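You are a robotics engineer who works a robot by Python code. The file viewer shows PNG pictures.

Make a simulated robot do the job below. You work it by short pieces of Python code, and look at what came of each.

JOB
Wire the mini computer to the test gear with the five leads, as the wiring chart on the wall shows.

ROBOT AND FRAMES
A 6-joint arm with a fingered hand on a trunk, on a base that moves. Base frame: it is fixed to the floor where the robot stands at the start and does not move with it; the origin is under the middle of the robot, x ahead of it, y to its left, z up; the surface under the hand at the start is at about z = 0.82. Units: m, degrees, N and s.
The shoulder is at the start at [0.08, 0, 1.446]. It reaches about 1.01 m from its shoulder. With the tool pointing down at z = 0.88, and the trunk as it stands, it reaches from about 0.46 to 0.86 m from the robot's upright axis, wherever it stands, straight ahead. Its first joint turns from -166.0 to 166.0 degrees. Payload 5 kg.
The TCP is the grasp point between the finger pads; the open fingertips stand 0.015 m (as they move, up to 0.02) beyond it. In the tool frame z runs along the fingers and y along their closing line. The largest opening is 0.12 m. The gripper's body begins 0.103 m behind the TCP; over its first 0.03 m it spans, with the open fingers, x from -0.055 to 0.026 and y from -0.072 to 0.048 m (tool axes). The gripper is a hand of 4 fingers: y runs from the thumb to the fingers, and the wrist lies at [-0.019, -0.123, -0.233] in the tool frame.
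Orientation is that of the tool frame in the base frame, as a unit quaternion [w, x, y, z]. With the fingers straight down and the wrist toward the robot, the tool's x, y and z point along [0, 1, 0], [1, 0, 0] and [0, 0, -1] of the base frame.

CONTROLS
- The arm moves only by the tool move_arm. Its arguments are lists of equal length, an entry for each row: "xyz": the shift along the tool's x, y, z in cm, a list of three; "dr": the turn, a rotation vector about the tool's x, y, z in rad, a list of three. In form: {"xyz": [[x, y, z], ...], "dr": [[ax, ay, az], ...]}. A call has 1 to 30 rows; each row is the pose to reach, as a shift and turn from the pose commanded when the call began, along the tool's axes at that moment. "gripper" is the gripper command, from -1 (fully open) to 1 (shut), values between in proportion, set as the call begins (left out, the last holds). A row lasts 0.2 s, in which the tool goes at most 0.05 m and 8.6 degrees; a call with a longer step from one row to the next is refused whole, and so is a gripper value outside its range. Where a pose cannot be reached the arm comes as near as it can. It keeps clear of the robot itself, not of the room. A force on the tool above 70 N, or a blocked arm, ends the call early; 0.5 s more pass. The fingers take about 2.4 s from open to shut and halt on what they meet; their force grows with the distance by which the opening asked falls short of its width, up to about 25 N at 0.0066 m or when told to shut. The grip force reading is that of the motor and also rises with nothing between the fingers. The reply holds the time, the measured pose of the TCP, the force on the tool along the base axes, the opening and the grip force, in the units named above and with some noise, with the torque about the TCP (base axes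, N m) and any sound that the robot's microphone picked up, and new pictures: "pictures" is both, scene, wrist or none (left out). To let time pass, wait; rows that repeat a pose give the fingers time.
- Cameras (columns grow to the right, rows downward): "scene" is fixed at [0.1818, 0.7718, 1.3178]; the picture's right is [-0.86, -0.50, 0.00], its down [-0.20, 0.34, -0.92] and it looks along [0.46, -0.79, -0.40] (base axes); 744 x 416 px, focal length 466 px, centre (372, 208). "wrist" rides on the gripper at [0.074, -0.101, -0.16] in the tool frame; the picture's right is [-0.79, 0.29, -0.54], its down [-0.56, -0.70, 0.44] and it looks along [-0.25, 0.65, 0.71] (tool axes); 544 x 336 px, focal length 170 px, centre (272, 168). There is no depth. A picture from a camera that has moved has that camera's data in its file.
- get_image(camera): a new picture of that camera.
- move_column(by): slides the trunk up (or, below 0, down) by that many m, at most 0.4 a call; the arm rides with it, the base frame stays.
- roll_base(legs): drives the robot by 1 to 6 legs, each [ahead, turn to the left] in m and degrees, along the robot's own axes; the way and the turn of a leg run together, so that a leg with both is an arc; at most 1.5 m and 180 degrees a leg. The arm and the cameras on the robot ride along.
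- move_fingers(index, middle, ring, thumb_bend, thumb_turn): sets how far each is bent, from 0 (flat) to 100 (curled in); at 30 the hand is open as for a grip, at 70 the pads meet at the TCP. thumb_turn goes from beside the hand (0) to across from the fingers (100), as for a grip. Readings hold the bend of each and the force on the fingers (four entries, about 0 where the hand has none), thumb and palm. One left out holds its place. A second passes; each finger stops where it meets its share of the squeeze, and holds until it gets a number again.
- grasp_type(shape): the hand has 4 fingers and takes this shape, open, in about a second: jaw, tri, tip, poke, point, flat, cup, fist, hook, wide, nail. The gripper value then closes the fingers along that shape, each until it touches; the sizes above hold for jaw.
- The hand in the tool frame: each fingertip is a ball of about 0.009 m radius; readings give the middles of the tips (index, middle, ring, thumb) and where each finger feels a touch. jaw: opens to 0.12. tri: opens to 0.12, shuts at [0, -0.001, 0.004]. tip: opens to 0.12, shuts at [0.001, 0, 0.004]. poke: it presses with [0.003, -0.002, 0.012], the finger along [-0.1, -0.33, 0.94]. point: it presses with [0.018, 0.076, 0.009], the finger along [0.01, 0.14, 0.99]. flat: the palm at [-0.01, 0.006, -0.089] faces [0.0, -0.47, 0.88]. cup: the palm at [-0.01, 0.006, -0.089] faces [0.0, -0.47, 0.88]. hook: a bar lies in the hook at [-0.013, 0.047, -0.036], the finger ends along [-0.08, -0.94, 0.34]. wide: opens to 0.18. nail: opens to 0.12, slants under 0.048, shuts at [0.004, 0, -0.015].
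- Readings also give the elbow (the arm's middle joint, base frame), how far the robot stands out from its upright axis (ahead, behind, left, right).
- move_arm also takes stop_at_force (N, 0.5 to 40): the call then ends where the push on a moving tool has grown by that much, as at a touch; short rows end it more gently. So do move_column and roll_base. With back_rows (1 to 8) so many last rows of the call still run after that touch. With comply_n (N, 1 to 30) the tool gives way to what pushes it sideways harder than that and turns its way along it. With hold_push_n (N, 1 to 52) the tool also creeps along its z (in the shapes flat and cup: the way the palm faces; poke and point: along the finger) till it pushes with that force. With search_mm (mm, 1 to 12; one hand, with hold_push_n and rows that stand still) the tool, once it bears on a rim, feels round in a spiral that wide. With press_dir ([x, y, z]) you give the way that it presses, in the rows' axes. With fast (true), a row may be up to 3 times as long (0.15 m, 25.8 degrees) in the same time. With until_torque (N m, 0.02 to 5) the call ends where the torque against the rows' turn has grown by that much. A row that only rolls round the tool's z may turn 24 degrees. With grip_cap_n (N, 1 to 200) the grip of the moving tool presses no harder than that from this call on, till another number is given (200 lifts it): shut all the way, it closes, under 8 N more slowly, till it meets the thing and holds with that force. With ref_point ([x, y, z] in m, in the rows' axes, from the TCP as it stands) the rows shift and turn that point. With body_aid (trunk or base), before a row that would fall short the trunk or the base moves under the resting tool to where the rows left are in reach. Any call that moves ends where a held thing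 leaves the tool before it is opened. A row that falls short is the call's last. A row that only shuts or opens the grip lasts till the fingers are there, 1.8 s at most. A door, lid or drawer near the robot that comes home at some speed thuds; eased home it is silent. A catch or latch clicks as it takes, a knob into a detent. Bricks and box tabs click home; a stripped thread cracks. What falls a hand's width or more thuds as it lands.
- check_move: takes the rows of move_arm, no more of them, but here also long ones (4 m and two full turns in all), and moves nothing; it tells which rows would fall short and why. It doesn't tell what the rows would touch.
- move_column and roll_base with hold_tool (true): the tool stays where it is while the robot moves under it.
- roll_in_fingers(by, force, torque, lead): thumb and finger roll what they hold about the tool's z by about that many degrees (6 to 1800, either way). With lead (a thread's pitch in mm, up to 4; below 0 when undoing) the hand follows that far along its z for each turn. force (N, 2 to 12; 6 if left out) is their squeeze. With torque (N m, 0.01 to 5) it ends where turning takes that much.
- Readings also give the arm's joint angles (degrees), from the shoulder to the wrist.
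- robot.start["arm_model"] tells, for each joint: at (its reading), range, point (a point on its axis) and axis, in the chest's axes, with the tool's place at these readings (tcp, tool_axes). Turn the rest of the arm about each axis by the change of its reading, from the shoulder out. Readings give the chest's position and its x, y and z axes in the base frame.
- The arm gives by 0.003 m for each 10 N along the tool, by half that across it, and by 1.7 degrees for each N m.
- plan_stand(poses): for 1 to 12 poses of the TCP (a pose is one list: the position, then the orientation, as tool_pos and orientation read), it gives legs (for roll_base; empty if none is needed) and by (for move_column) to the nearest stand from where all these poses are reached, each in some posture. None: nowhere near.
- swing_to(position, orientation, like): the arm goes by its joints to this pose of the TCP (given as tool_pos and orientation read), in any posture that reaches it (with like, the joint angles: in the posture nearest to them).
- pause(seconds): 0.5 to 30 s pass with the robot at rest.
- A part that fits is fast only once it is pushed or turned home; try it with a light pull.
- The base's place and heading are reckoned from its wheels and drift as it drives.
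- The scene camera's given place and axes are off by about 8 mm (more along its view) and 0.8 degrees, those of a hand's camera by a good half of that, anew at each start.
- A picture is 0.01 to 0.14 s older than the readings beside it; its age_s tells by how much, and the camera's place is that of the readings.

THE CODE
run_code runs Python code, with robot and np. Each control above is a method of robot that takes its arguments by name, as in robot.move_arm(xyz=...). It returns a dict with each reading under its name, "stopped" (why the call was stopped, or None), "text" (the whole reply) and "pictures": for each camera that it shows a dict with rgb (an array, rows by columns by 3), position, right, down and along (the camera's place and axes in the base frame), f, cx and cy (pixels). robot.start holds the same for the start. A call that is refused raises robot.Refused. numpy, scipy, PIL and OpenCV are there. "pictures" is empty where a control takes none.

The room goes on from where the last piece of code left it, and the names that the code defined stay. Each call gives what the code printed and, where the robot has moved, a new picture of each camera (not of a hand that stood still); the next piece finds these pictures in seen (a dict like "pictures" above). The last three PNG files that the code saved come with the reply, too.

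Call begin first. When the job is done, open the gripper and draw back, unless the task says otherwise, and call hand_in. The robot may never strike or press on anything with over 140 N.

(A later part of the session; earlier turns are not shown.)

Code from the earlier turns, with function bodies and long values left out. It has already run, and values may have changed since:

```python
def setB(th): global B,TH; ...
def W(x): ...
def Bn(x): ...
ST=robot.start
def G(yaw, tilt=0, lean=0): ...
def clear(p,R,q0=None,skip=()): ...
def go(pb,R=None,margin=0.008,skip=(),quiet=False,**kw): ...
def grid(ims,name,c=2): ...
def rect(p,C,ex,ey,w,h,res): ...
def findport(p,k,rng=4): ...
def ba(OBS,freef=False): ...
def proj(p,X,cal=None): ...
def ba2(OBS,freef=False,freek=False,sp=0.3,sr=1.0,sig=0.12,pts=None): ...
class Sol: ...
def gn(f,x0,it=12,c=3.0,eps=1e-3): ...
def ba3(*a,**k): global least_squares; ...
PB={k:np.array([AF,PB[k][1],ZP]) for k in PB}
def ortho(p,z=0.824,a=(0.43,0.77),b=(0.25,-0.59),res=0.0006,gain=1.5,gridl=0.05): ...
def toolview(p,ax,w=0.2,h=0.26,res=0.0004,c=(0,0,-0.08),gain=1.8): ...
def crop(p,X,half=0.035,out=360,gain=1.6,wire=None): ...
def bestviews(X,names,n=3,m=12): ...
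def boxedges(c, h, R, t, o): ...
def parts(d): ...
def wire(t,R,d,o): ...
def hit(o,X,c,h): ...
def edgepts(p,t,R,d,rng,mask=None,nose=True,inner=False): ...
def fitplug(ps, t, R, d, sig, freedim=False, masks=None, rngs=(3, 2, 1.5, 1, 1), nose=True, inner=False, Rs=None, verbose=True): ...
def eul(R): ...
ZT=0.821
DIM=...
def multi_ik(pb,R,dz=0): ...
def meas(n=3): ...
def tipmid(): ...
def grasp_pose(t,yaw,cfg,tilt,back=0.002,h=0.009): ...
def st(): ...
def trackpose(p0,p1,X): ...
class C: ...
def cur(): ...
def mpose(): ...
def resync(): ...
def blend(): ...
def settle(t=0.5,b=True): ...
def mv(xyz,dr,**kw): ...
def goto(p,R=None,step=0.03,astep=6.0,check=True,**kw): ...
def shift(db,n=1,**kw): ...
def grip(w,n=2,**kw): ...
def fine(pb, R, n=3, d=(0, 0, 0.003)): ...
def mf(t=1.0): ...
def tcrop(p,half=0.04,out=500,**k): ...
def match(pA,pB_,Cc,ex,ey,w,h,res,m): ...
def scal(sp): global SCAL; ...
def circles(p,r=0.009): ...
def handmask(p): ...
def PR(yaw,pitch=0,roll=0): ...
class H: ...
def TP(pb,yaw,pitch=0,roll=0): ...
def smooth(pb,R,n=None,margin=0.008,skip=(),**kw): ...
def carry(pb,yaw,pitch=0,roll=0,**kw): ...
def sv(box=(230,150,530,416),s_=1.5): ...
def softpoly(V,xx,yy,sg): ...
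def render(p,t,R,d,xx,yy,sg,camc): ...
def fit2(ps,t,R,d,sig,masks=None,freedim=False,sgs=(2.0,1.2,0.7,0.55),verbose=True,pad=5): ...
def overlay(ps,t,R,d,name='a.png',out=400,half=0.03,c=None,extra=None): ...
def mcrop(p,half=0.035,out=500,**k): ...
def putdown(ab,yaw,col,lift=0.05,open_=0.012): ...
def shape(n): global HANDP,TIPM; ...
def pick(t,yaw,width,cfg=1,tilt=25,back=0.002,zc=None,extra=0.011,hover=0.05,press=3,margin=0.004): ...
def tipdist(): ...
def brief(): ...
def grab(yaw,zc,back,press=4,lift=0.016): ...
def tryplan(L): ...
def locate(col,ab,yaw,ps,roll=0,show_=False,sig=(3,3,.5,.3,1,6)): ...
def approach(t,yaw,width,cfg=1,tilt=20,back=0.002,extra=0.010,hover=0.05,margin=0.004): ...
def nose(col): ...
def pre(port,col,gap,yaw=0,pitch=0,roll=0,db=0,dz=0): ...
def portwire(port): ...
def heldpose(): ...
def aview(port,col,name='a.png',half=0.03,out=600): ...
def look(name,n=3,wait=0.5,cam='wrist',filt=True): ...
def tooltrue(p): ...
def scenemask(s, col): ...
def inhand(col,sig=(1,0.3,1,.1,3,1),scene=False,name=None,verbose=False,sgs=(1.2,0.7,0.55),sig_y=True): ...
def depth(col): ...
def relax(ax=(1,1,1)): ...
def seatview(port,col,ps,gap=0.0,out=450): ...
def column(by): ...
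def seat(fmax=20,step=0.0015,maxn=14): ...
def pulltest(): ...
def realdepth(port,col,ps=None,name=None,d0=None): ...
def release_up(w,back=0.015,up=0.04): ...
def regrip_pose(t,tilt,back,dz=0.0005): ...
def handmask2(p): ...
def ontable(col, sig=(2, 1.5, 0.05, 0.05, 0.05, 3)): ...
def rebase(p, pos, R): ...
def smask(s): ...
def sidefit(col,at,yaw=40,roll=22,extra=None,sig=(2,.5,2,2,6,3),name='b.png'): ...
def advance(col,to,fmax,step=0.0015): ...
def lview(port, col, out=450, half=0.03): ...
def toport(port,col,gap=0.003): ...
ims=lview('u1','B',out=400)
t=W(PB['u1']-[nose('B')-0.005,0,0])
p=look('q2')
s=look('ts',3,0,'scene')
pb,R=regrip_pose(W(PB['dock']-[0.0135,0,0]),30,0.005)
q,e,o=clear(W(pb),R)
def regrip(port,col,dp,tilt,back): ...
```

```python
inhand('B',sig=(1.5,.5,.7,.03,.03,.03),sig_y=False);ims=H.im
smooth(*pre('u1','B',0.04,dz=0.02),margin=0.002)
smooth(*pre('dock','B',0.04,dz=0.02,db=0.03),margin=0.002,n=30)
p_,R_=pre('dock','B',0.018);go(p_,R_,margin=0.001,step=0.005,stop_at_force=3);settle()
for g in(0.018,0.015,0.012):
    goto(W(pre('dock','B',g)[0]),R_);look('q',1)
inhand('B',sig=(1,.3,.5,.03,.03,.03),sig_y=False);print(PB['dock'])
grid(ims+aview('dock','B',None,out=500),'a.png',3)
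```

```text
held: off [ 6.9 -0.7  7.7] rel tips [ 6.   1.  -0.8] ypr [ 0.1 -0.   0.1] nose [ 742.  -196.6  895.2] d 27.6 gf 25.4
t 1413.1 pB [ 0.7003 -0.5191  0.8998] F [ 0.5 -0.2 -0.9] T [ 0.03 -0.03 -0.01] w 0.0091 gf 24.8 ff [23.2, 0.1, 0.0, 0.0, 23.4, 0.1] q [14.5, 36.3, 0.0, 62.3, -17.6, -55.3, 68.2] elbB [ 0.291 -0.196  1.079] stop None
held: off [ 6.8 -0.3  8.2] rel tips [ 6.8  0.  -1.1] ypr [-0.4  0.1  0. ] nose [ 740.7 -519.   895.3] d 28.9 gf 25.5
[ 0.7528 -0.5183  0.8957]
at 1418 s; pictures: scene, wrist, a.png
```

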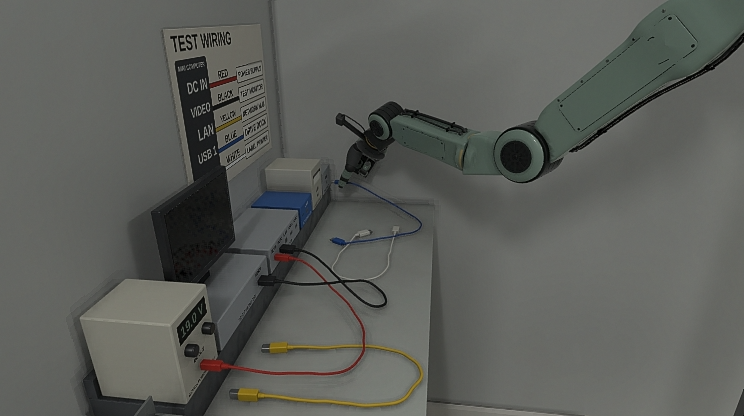

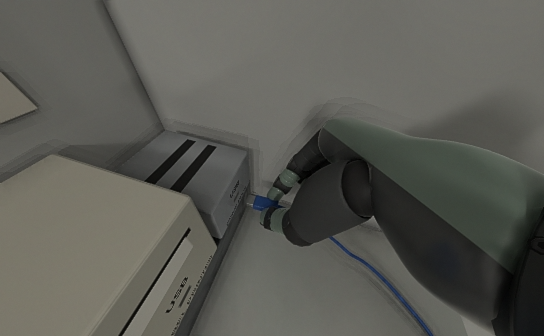

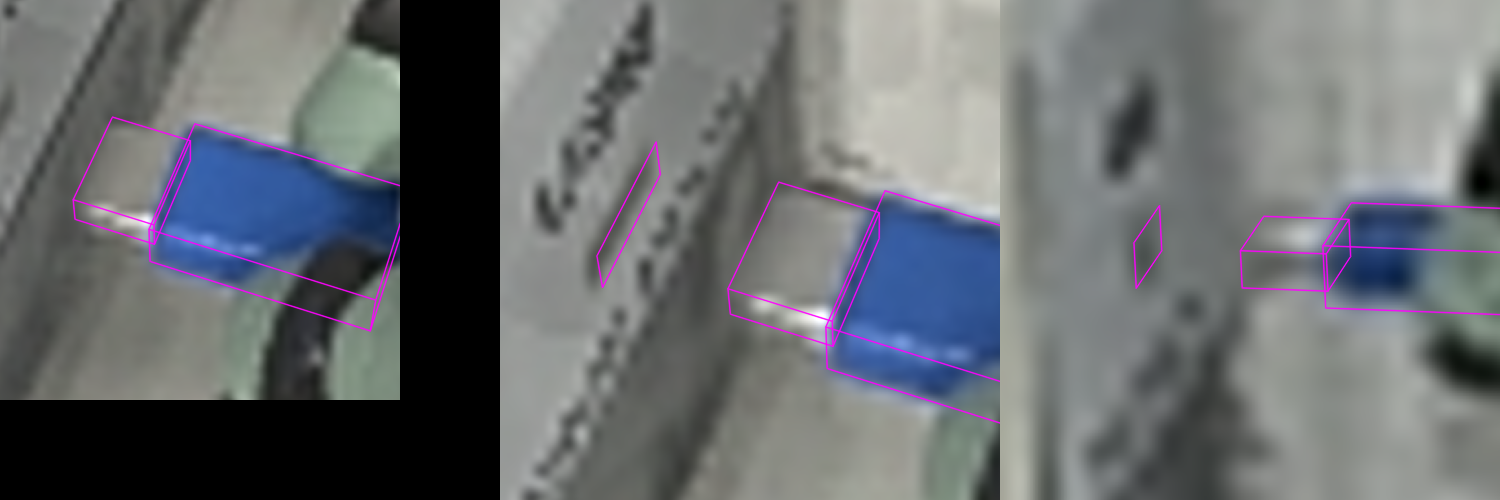

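```python
import inspect
p,R=pre('dock','B',0.002)
goto(W(p),R)
print(heldpose())
print(depth('B'))
advance('B',5,4.5)
print(depth('B'))
lview('dock','B','lv.png') if False else None
```

```text
(array([ 0.8685, -0.2082,  0.8957]), array([[ 0.9272, -0.3745,  0.    ],
       [ 0.3745,  0.9272, -0.    ],
       [ 0.    , -0.    ,  1.    ]]))
-2.000000000000113
[(-0.5, (-0.0, 0.2, -0.2)), (1.0, (-0.0, 0.2, -0.4)), (2.5, (-1.3, -0.5, -0.5)), (4.0, (-3.8, -1.0, -0.5)), (5.5, (-4.0, -0.9, -0.7))]
5.499999999999727
at 1425 s; pictures: scene, wrist
```

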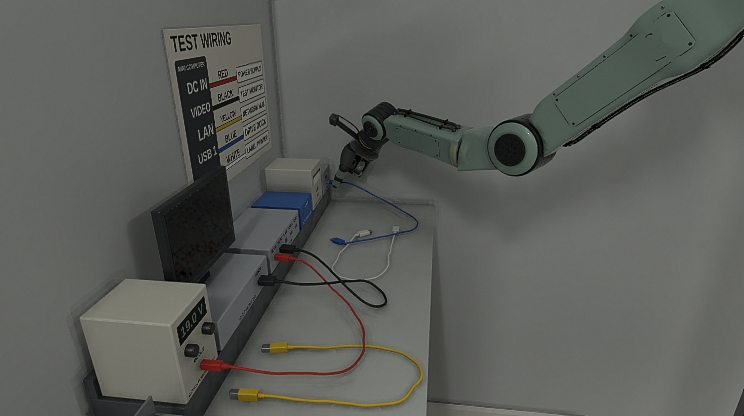

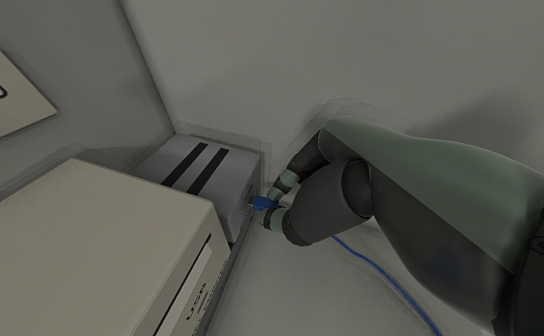

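```python
ims=lview('dock','B')
grid(ims,'lv.png',len(ims))
print(mf())
```

```text
hand says depth 4.8
[-4.2275 -0.881  -0.77  ]
at 1426 s; pictures: scene, wrist, lv.png
```

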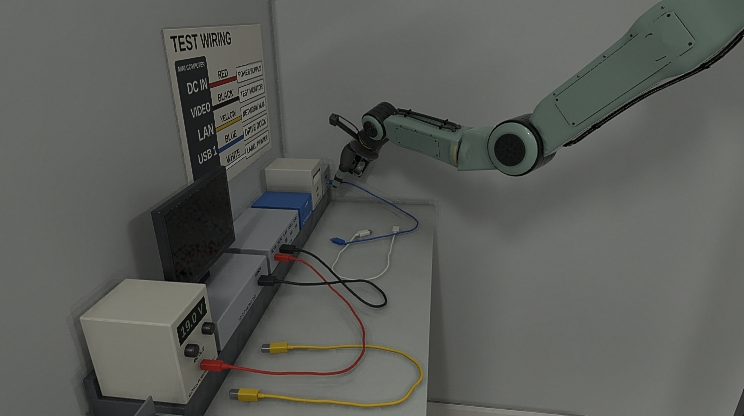

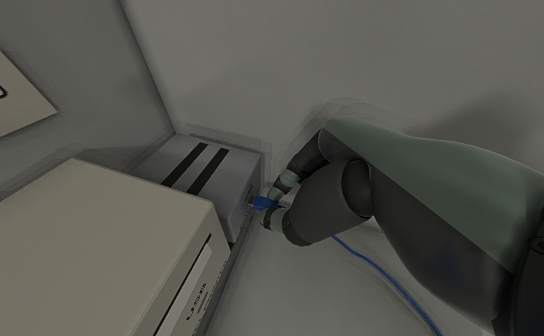

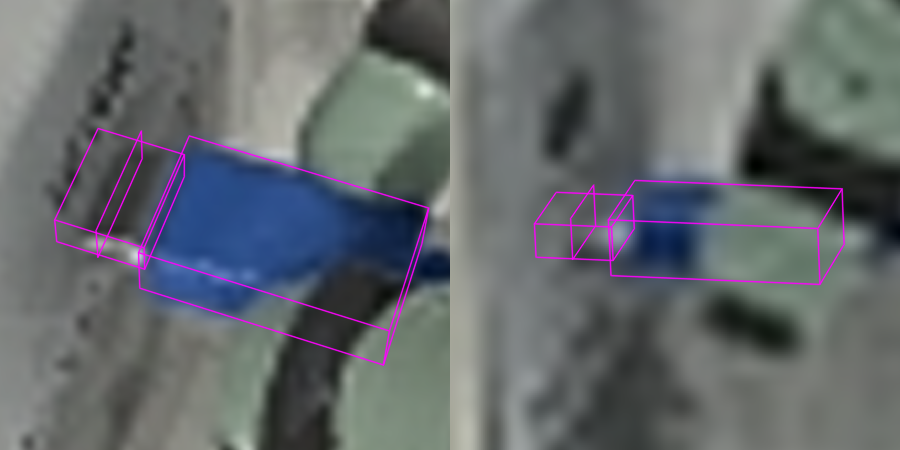

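```python
r=seat(20)
print(r, depth('B'))
if r:
    pulltest()
ims=lview('dock','B')
grid(ims,'lv.png',len(ims))
print(mf())
```

```text
>> heard: snap
[(-6.5, -0.7, -0.4), (-7.2, -1.6, 0.1), (-8.5, -1.6, -0.4), (-10.5, -1.3, -0.3), (-11.6, -1.7, 0.1), (-10.5, -0.4, -0.1), 'SOUND', (-12.4, -0.4, 0.4)]
True 15.99999999999946
pull [ 3.1  0.6 -0.6] moved [-1.5  0.3  0.7]
hand says depth 8.6
[ 0.7573 -0.1009  0.13  ]
at 1447 s; pictures: scene, wrist, lv.png
```

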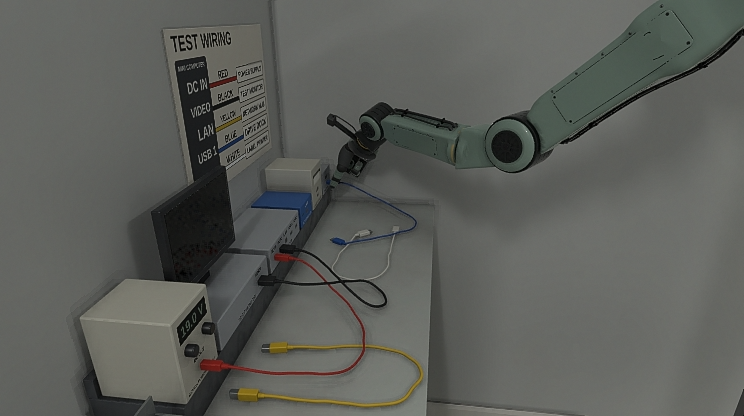

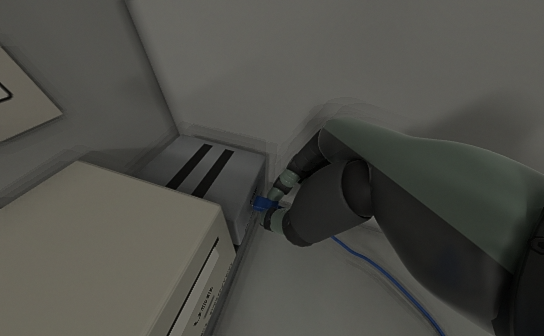

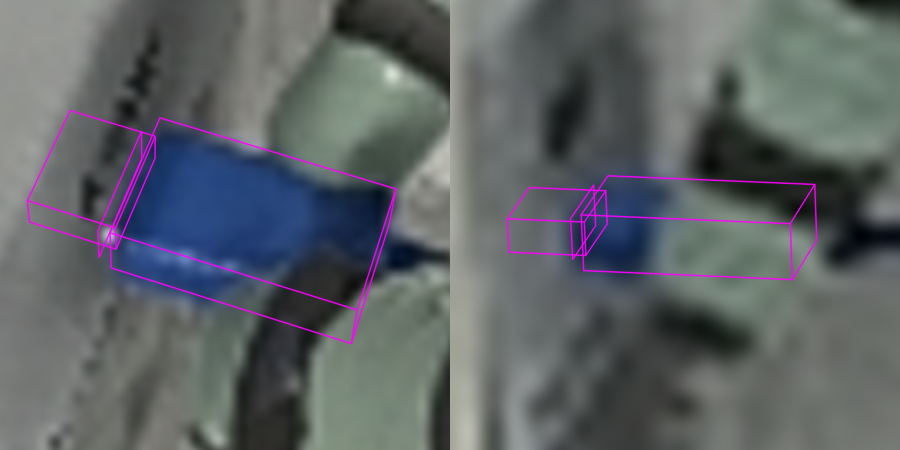

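```python
grip(0.019,3)
resync()
print(mf())
shift((-0.004,0.0,0.012),3)
print(mf())
shift((-0.015,0.006,0.025),3)
print(mf())
shift((-0.02,0.04,0.04),4)
print(mf())
brief()
```

```text
[ 0.0517 -0.0856 -0.15  ]
[-0.1139 -0.202  -0.14  ]
[-0.0221  0.0521  0.02  ]
[-0.0556  0.0225 -0.2   ]
pB [ 0.6895 -0.4747  0.9758] tipz 151.1 F [-0.1  0.  -0.2] d 37.0 gf 0.0 ff 0.1 0.1 mid [ 0.6 -0.4  4.6]
at 1457 s; pictures: scene, wrist
```

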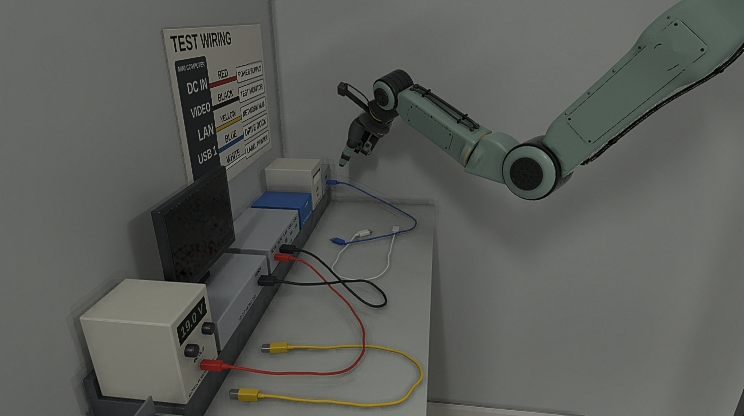

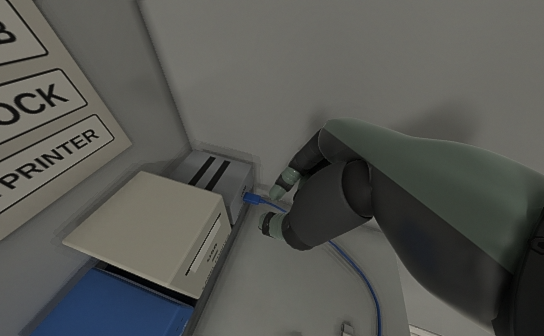

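```python
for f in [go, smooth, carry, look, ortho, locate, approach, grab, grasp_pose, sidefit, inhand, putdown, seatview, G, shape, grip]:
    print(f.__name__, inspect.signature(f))
go((0.62,-0.36,0.97),G(-10,15,0))
p=look('p1')
o=ortho(p,ZT+0.004,(0.44,0.78),(-0.05,-0.57),0.0006)
print(type(o))
```

```text
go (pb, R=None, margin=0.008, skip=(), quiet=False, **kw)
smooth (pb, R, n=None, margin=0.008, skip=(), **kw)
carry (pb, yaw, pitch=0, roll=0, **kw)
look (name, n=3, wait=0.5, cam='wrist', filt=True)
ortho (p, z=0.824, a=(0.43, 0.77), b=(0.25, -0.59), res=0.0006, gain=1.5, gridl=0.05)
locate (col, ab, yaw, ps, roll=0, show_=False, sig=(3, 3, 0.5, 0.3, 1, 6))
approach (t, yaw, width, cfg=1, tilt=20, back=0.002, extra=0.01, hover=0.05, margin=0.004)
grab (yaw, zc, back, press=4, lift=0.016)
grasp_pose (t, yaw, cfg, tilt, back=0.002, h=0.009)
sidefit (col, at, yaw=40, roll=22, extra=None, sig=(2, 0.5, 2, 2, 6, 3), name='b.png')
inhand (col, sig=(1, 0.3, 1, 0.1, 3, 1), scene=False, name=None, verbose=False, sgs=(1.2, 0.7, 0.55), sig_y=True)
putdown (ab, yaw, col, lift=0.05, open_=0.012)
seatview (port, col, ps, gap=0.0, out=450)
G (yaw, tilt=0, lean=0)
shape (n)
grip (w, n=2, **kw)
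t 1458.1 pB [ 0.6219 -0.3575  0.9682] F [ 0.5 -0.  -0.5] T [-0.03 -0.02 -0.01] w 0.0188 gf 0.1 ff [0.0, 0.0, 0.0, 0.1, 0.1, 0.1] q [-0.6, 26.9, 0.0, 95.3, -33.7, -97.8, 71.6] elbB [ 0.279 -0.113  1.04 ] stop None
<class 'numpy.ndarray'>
at 1459 s; pictures: scene, wrist
```

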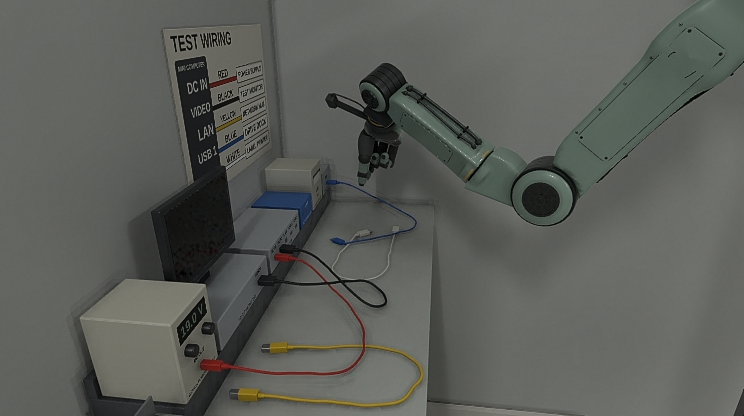

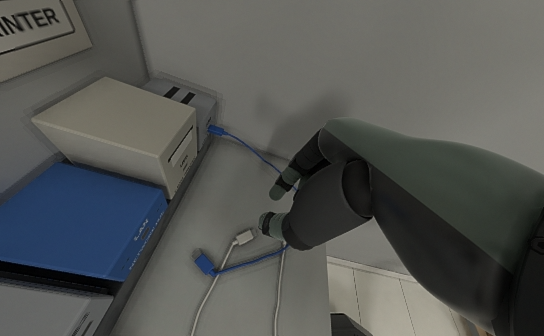

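```python
from PIL import Image
Image.fromarray(o).save('o.png')
print(o.shape)
import dis
print(locate.__doc__, H.__dict__.keys() if hasattr(H,'__dict__') else '')
```

```text
(567, 867, 3)
None dict_keys(['__module__', '__firstlineno__', '__static_attributes__', '__dict__', '__weakref__', '__doc__', 'Rrel', 'off', 'im', 'shape', 'ref'])
at 1459 s; pictures: o.png
```

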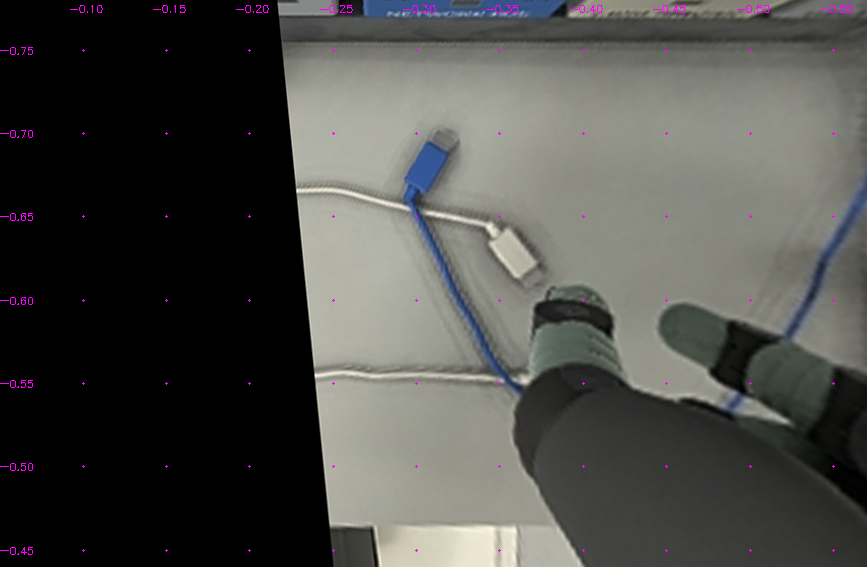

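```python
shape('nail'); grip(0.026,3)
go((0.665,-0.30,0.90),G(-32,14,0),quiet=True)
p=look('p2')
t,yaw=locate('B',(0.680,-0.307),-32,[p])
print(t,yaw)
grid(H.im,'a.png',len(H.im))
```

```text
fit rms 0.42 dx [-0.6  1.5 -0.  -0.2 -1.   2.1] sd [0.1  0.19 0.47 0.29 0.8  0.42]
B [ 0.6802 -0.3054  0.825 ] [-29.9  -1.   -0.2]
[ 0.7451 -0.0285  0.825 ] -29.90027073893319
at 1464 s; pictures: scene, wrist, a.png
```

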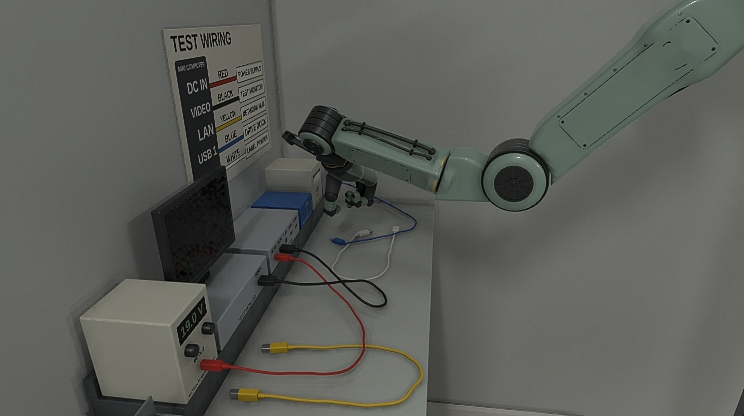

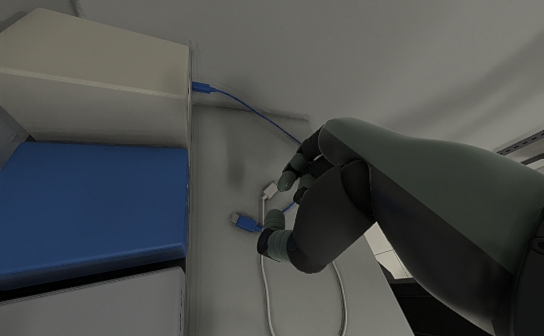

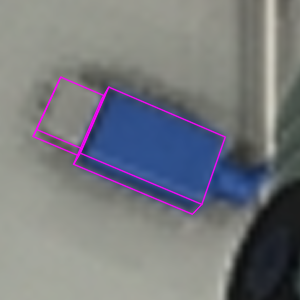

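```python
r=approach(t,yaw,0.015,cfg=1,tilt=13,back=0.004,extra=0.009)
print(r)
brief()
```

```text
None
pB [ 0.6763 -0.3044  0.8205] tipz 15.3 F [ 0.3 -0.4 -0.2] d 44.4 gf 0.1 ff 0.1 0.0 mid [  3.5   0.2 -15.4]
at 1470 s; pictures: scene, wrist
```

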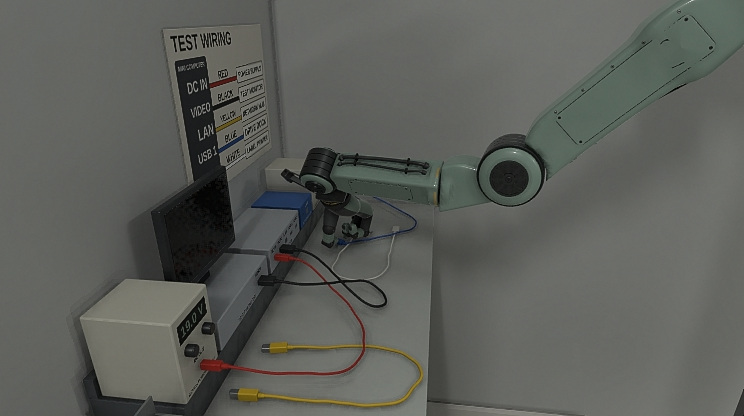

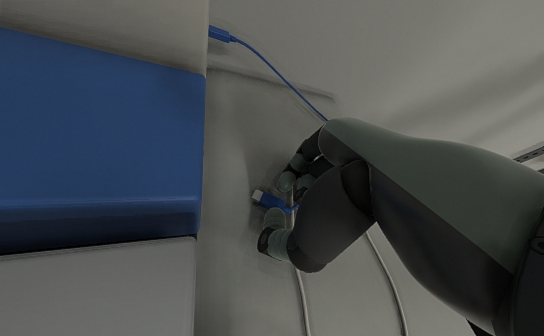

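```python
r=grab(yaw,0.8248,0.004,press=4)
grip(0,2,grip_cap_n=200)
brief()
shift((0,0,0.03),4)
brief()
inhand('B',sig=(1.5,.5,1,.03,3,1))
grid(H.im,'a.png',len(H.im))
print(H.off*1000, Bn(heldpose()[0]), eul(heldpose()[1]))
```

```text
touch
pB [ 0.6759 -0.3042  0.8129] tipz 8.3 F [-0.9 -0.8  1. ] d 44.0 gf 0.0 ff 0.2 0.3 mid [  3.6   0.4 -16. ]
pB [ 0.6764 -0.3051  0.813 ] tipz 8.9 F [0.2 0.2 3.7] d 31.3 gf 4.6 ff 4.9 5.5 mid [  4.   -2.6 -16.4]
pB [ 0.6764 -0.3051  0.813 ] tipz 8.1 F [-0.2 -0.2  5.4] d 30.2 gf 10.6 ff 10.1 12.7 mid [  3.8  -2.2 -15.6]
pB [ 0.6752 -0.3033  0.8272] tipz 21.9 F [-0.2  0.1  0. ] d 30.9 gf 10.1 ff 8.0 8.1 mid [  3.5  -2.1 -15.2]
pB [ 0.6752 -0.3033  0.8272] tipz 22.4 F [0. 0. 0.] d 30.3 gf 11.8 ff 10.6 10.7 mid [  4.3  -1.8 -15.6]
pB [ 0.6752 -0.3033  0.8572] tipz 52.4 F [ 0.7 -0.8 -0.6] d 30.3 gf 10.9 ff 9.8 9.8 mid [  4.3  -1.8 -15.6]
held: off [ 6.4 -1.9 -9.2] rel tips [ 3.7 -0.  -5.6] ypr [-27.5   2.4  -0. ] nose [ 700.8 -316.2  865.6] d 30.3 gf 11.9
[ 6.4095 -1.8834 -9.1625] [ 0.6799 -0.3054  0.8666] [-27.5083   2.3579  -0.0277]
at 1481 s; pictures: scene, wrist, a.png
```

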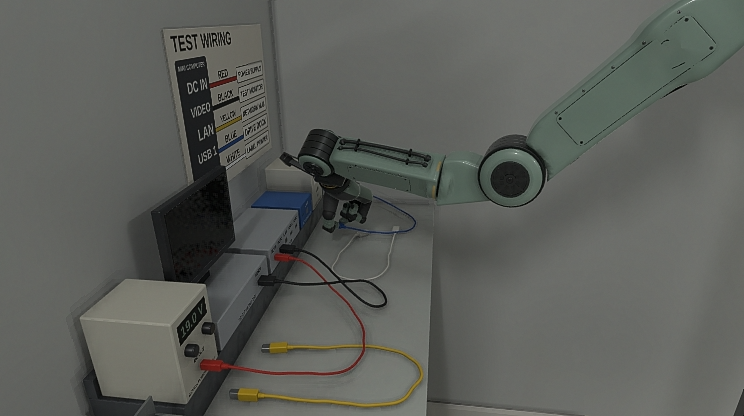

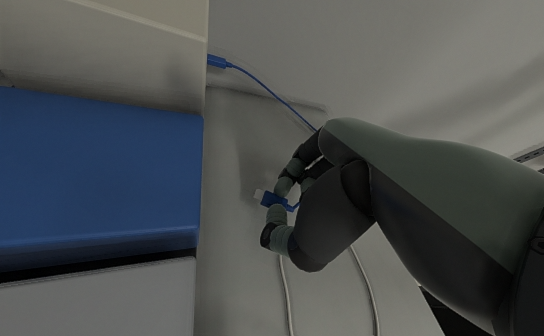

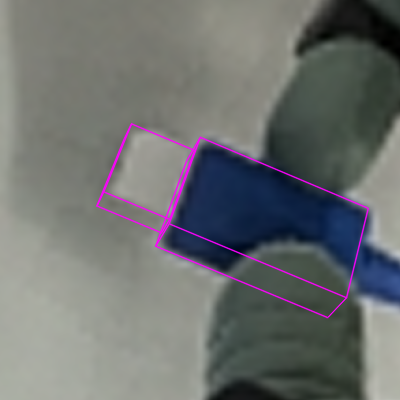

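```python
carry((0.67,-0.28,0.93),-10)
r=sidefit('B',(0.68,-0.21,0.93),yaw=45,roll=12,sig=(1,.4,1.5,.03,6,2))
print(H.off*1000)
```

```text
side: d ypr [-3.8  3.4 -0.1] rel tips [ 3.6  0.6 -4.9] d 30.3 gf 11.0
[ 6.1165 -2.3179 -9.8195]
at 1489 s; pictures: scene, wrist, b.png
```

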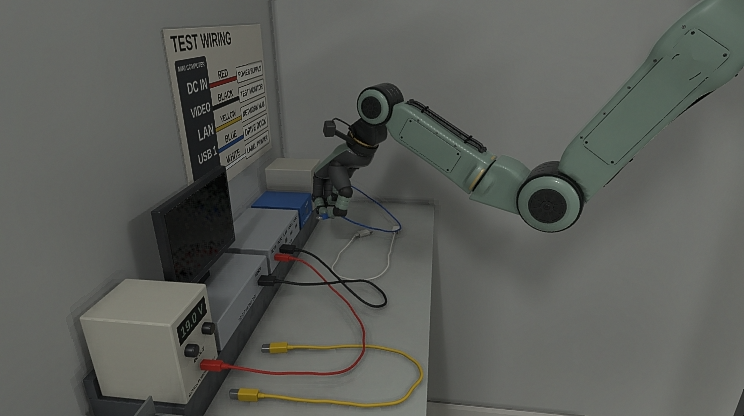

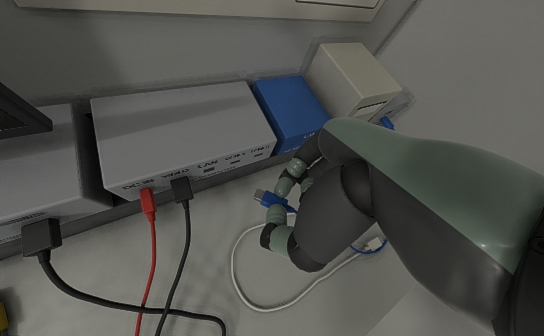

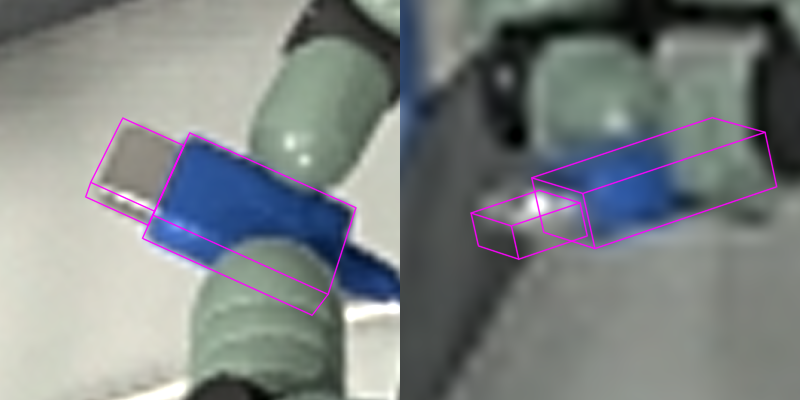

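```python
p_,R_=pre('u1','B',0.02)
smooth(p_+np.array([0,0,0.004]),R_)
ims=toport('u1','B',0.008)
grid(ims,'a.png',len(ims))
brief()
print(eul(heldpose()[1]))
```

```text
pB [ 0.7258 -0.1984  0.8844] tipz 78.6 F [-1.3 -0.  -0.2] d 30.2 gf 11.2 ff 10.0 10.6 mid [  3.2  -3.3 -15. ]
pB [ 0.7263 -0.1985  0.884 ] tipz 78.2 F [ 0.   0.1 -0.5] d 30.2 gf 10.9 ff 10.0 10.5 mid [  3.2  -3.3 -15. ]
[0.0811 0.1393 0.3101]
at 1500 s; pictures: scene, wrist, a.png
```

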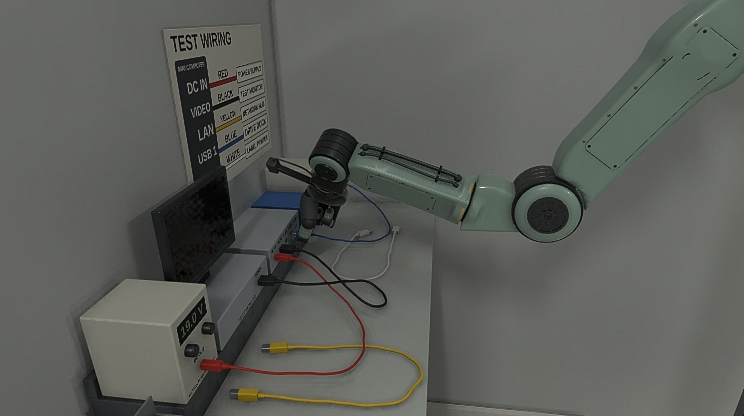

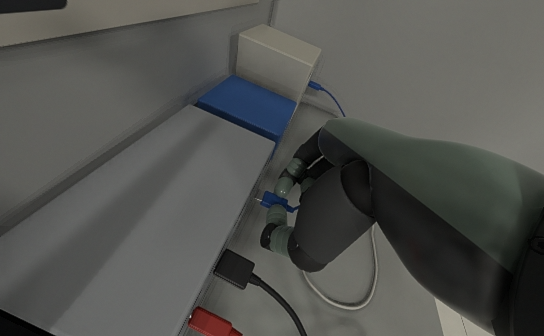

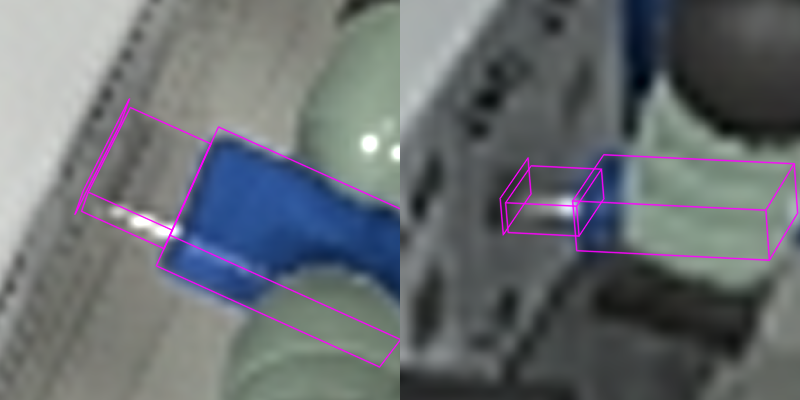

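```python
print(depth('B'), mf())
hp=heldpose(); print(hp[0], DIM['B'])
import dis
dis.dis(toport)
```

```text
-0.48395213881002874 [ 0.1822  0.0774 -0.17  ]
[0.7493 0.091  0.8953] [27, 15, 7.5, 10, 12, 4.5]
  2           RESUME                   0

  3           LOAD_GLOBAL              1 (smooth + NULL)
              LOAD_GLOBAL              3 (pre + NULL)
              LOAD_FAST_LOAD_FAST      1 (port, col)
              LOAD_CONST               1 (0.015)
              CALL                     3
              LOAD_CONST               2 ('margin')
              LOAD_CONST               3 (0.002)
              BUILD_MAP                1
              CALL_FUNCTION_EX         1
              POP_TOP
              LOAD_GLOBAL              5 (settle + NULL)
              CALL                     0
              POP_TOP

  4           LOAD_GLOBAL              7 (fine + NULL)
              BUILD_LIST               0
              LOAD_GLOBAL              3 (pre + NULL)
              LOAD_FAST_LOAD_FAST      1 (port, col)
              LOAD_FAST                2 (gap)
              CALL                     3
              LIST_EXTEND              1
              LOAD_CONST               4 (3)
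              LIST_APPEND              1
              CALL_INTRINSIC_1         6 (INTRINSIC_LIST_TO_TUPLE)
              LOAD_CONST               5 ('d')
              LOAD_CONST               6 ((-0.003, 0, 0))
              BUILD_MAP                1
              CALL_FUNCTION_EX         1
              POP_TOP
              LOAD_GLOBAL              9 (look + NULL)
              LOAD_CONST               7 ('q')
              LOAD_CONST               8 (1)
              CALL                     2
              POP_TOP

  5           LOAD_GLOBAL             11 (goto + NULL)
              LOAD_GLOBAL             13 (W + NULL)
              LOAD_GLOBAL              3 (pre + NULL)
              LOAD_FAST_LOAD_FAST      1 (port, col)
              LOAD_CONST               9 (0.001)
              CALL                     3
              LOAD_CONST              10 (0)
              BINARY_SUBSCR
              CALL                     1
              LOAD_GLOBAL              3 (pre + NULL)
              LOAD_FAST_LOAD_FAST      1 (port, col)
              LOAD_CONST               9 (0.001)
              CALL                     3
              LOAD_CONST               8 (1)
              BINARY_SUBSCR
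              CALL                     2
              POP_TOP
              LOAD_GLOBAL             15 (brief + NULL)
              CALL                     0
              POP_TOP

  6           LOAD_GLOBAL             17 (aview + NULL)
              LOAD_FAST_LOAD_FAST      1 (port, col)
              LOAD_CONST               0 (None)
              LOAD_CONST              11 (400)
              LOAD_CONST              12 (('out',))
              CALL_KW                  4
              RETURN_VALUE
at 1501 s; pictures: scene, wrist
```

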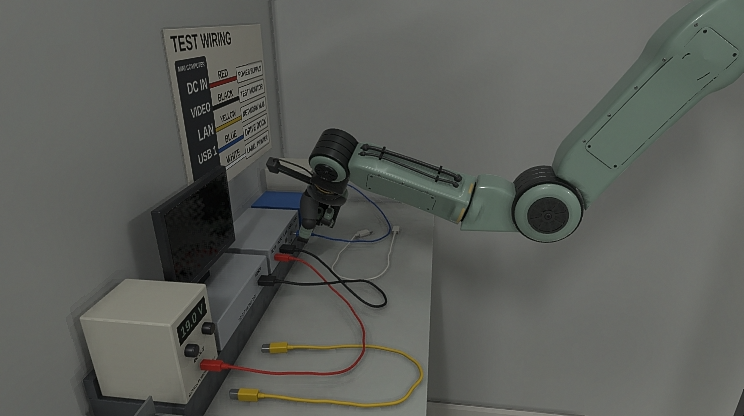

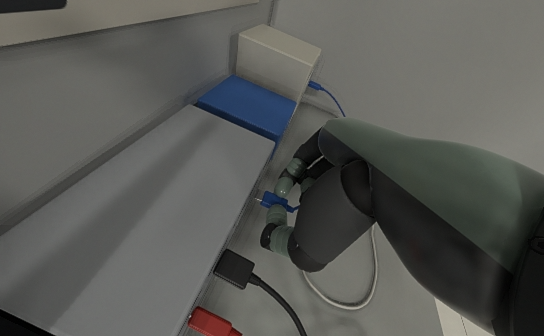

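```python
advance('B',5,4.5)
ims=lview('u1','B')
grid(ims,'lv.png',len(ims))
print(mf())
```

```text
[(1.0, (0.1, -0.2, -0.1)), (2.5, (-0.4, -0.0, 0.4)), (4.0, (-2.7, -0.4, -0.2)), (5.5, (-1.8, -1.0, 0.1))]
hand says depth 4.4
[-0.5843  0.1821  0.59  ]
at 1507 s; pictures: scene, wrist, lv.png
```

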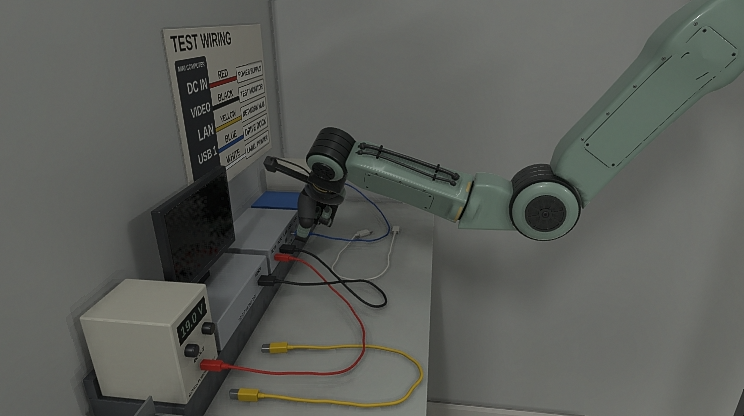

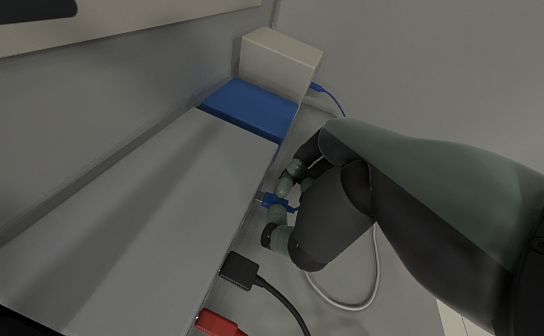

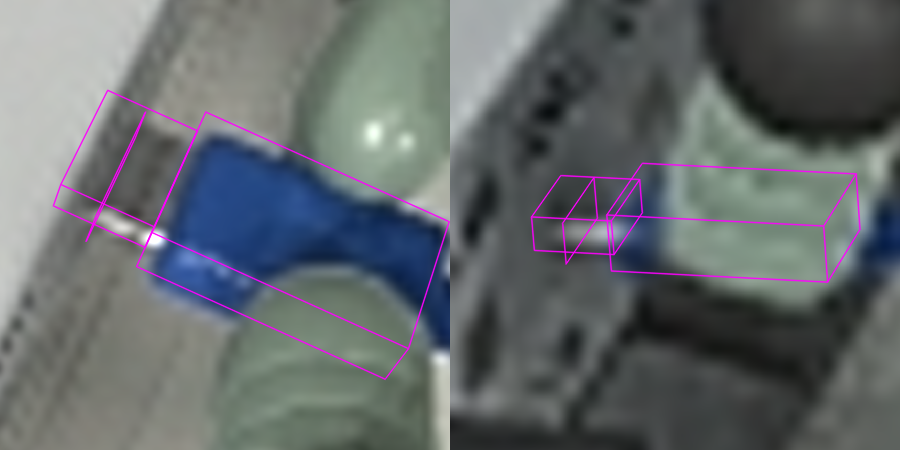

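```python
advance('B',8,6)
ims=lview('u1','B')
grid(ims,'lv.png',len(ims))
print(mf()); brief()
```

```text
[(7.0, (-4.8, -0.7, 0.6)), (8.5, (-6.4, -0.7, 0.4))]
hand says depth 5.9
[-6.7061 -1.3036  0.58  ]
pB [ 0.7353 -0.1985  0.884 ] tipz 79.1 F [-6.7 -1.3  0.6] d 30.1 gf 24.6 ff 23.5 22.8 mid [  3.8  -2.8 -15.7]
at 1510 s; pictures: scene, wrist, lv.png
```

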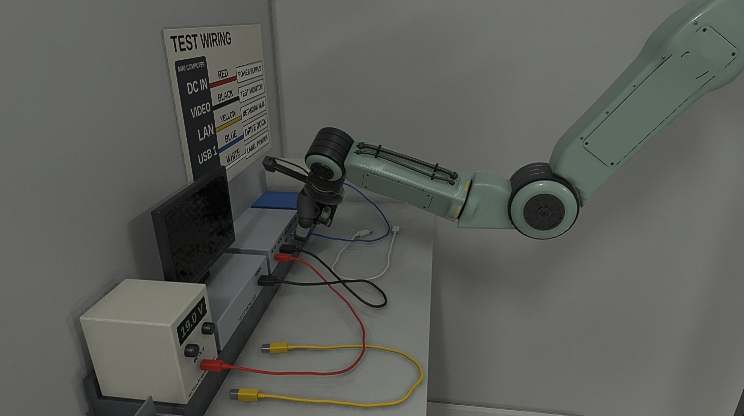

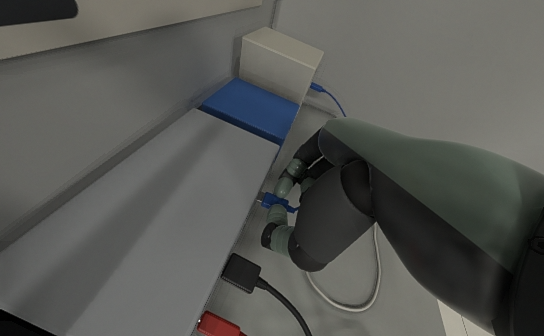

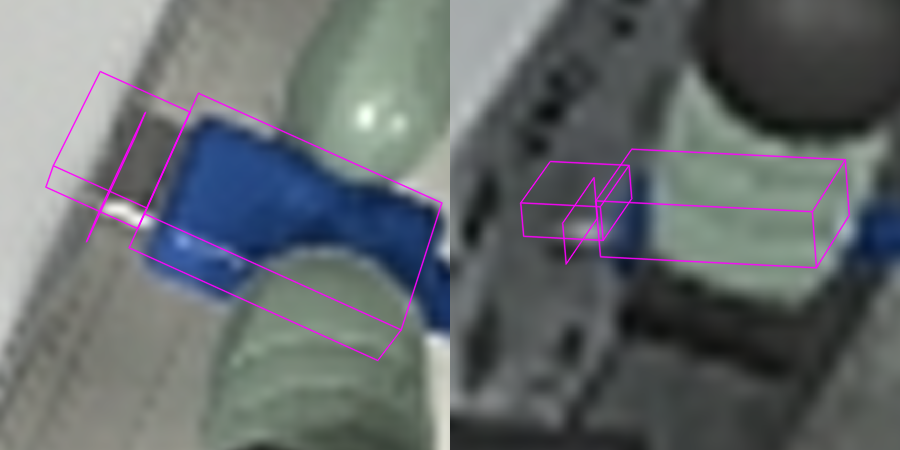

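```python
r=seat(20)
print(r, depth('B'))
if r:
    pulltest()
ims=lview('u1','B')
grid(ims,'lv.png',len(ims))
print(mf()); brief()
```

```text
[(-8.5, -2.3, 0.4), (-9.9, -1.3, 0.1), (-9.1, -1.7, 1.1), (-11.7, -0.7, 0.8), (-13.9, -0.3, 1.8), (-11.4, -0.2, 2.2), 'SOUND', (-12.9, -0.8, 1.5)]
True 19.016047861189712
pull [ 2.2 -0.6  0.7] moved [ 0.2 -0.3  0.2]
hand says depth 12.1
[ 0.923  -1.1061  0.6   ]
pB [ 0.7393 -0.1985  0.8858] tipz 80.4 F [ 0.9 -1.1  0.6] d 28.7 gf 25.5 ff 23.1 22.3 mid [  4.3  -2.8 -15. ]
at 1529 s; pictures: scene, wrist, lv.png
```

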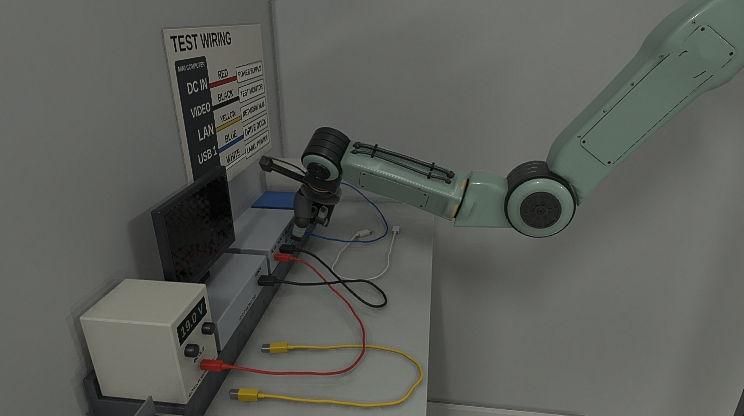

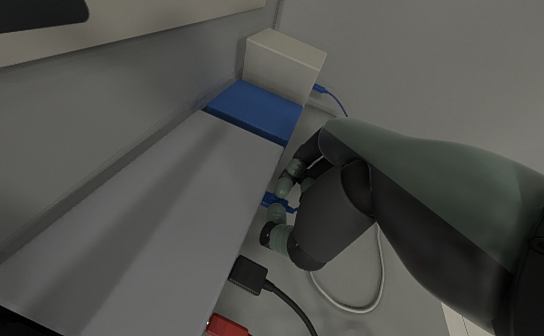

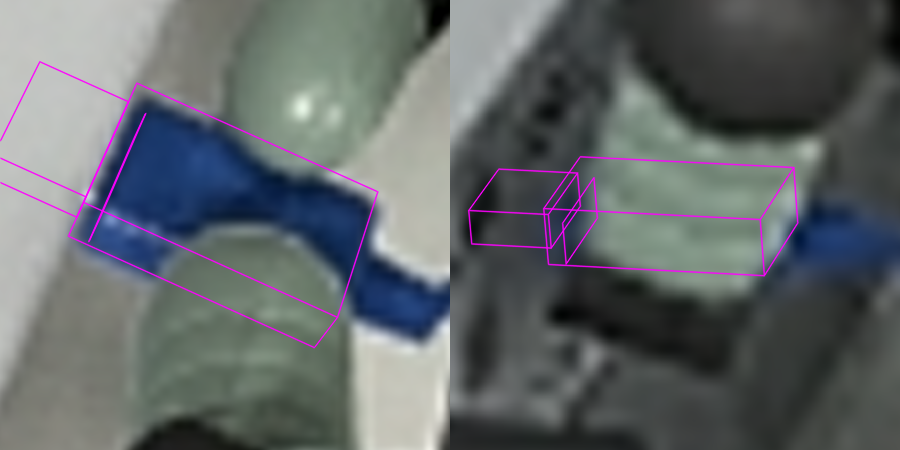

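```python
print(ST.keys())
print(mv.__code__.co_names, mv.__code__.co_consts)
grip(0.023,3)
resync()
print(mf())
shift((-0.004,0.0,0.015),3)
print(mf())
shift((-0.025,-0.005,0.035),3)
print(mf())
p=look('s1'); s=look('s2',cam='scene')
ims=seatview('u1','B',[p,s])
grid(ims,'a.png',len(ims))
```

```text
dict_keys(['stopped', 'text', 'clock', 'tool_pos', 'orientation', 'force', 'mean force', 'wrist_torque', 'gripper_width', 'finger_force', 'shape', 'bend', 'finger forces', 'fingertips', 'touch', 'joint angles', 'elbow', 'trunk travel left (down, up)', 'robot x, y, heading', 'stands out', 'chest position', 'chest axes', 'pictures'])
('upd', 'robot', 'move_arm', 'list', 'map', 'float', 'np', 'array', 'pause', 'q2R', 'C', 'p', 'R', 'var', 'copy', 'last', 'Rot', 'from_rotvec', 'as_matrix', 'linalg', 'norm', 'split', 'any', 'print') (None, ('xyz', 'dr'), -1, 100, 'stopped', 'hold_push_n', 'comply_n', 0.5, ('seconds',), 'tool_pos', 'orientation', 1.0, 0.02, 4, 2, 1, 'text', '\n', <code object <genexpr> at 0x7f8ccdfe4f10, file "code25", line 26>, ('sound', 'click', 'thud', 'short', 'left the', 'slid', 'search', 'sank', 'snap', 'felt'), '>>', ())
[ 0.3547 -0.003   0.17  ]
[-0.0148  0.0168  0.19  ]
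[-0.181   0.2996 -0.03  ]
at 1536 s; pictures: scene, wrist, a.png
```

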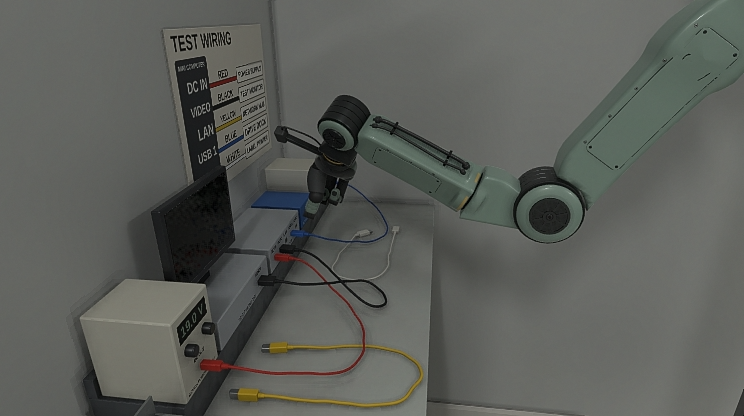

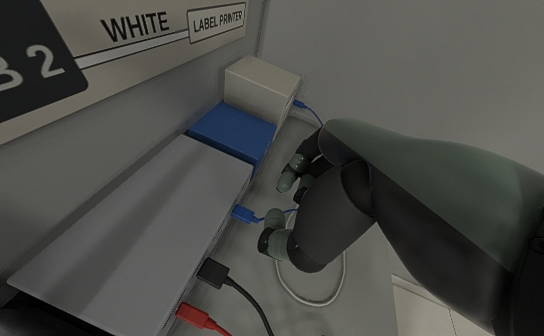

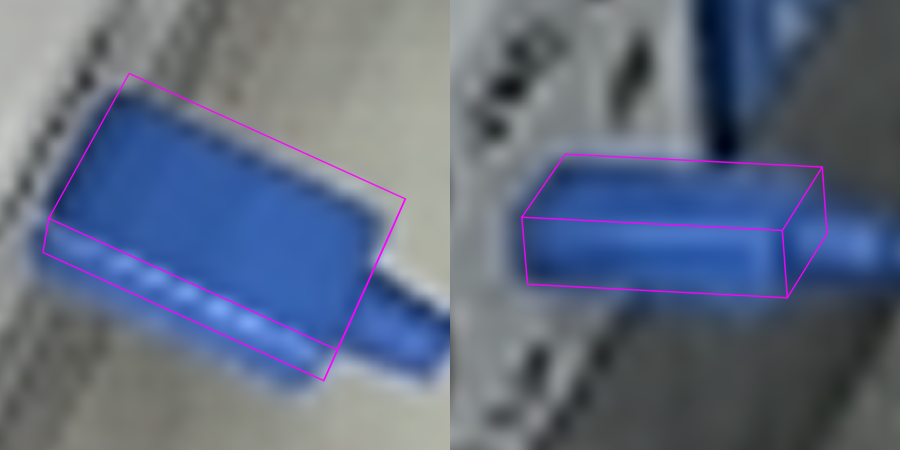

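```python
go((0.60,-0.33,1.0),G(-10,15,0),quiet=True)
p=look('p1')
o1=ortho(p,ZT+0.004,(0.44,0.78),(-0.05,-0.57),0.0006)
go((0.53,-0.27,1.0),G(20,15,0),quiet=True)
p2=look('p2')
o2=ortho(p2,ZT+0.004,(0.44,0.78),(-0.05,-0.57),0.0006)
Image.fromarray(np.vstack([o1,o2])).save('o.png')
```

```text
at 1541 s; pictures: scene, wrist, o.png
```

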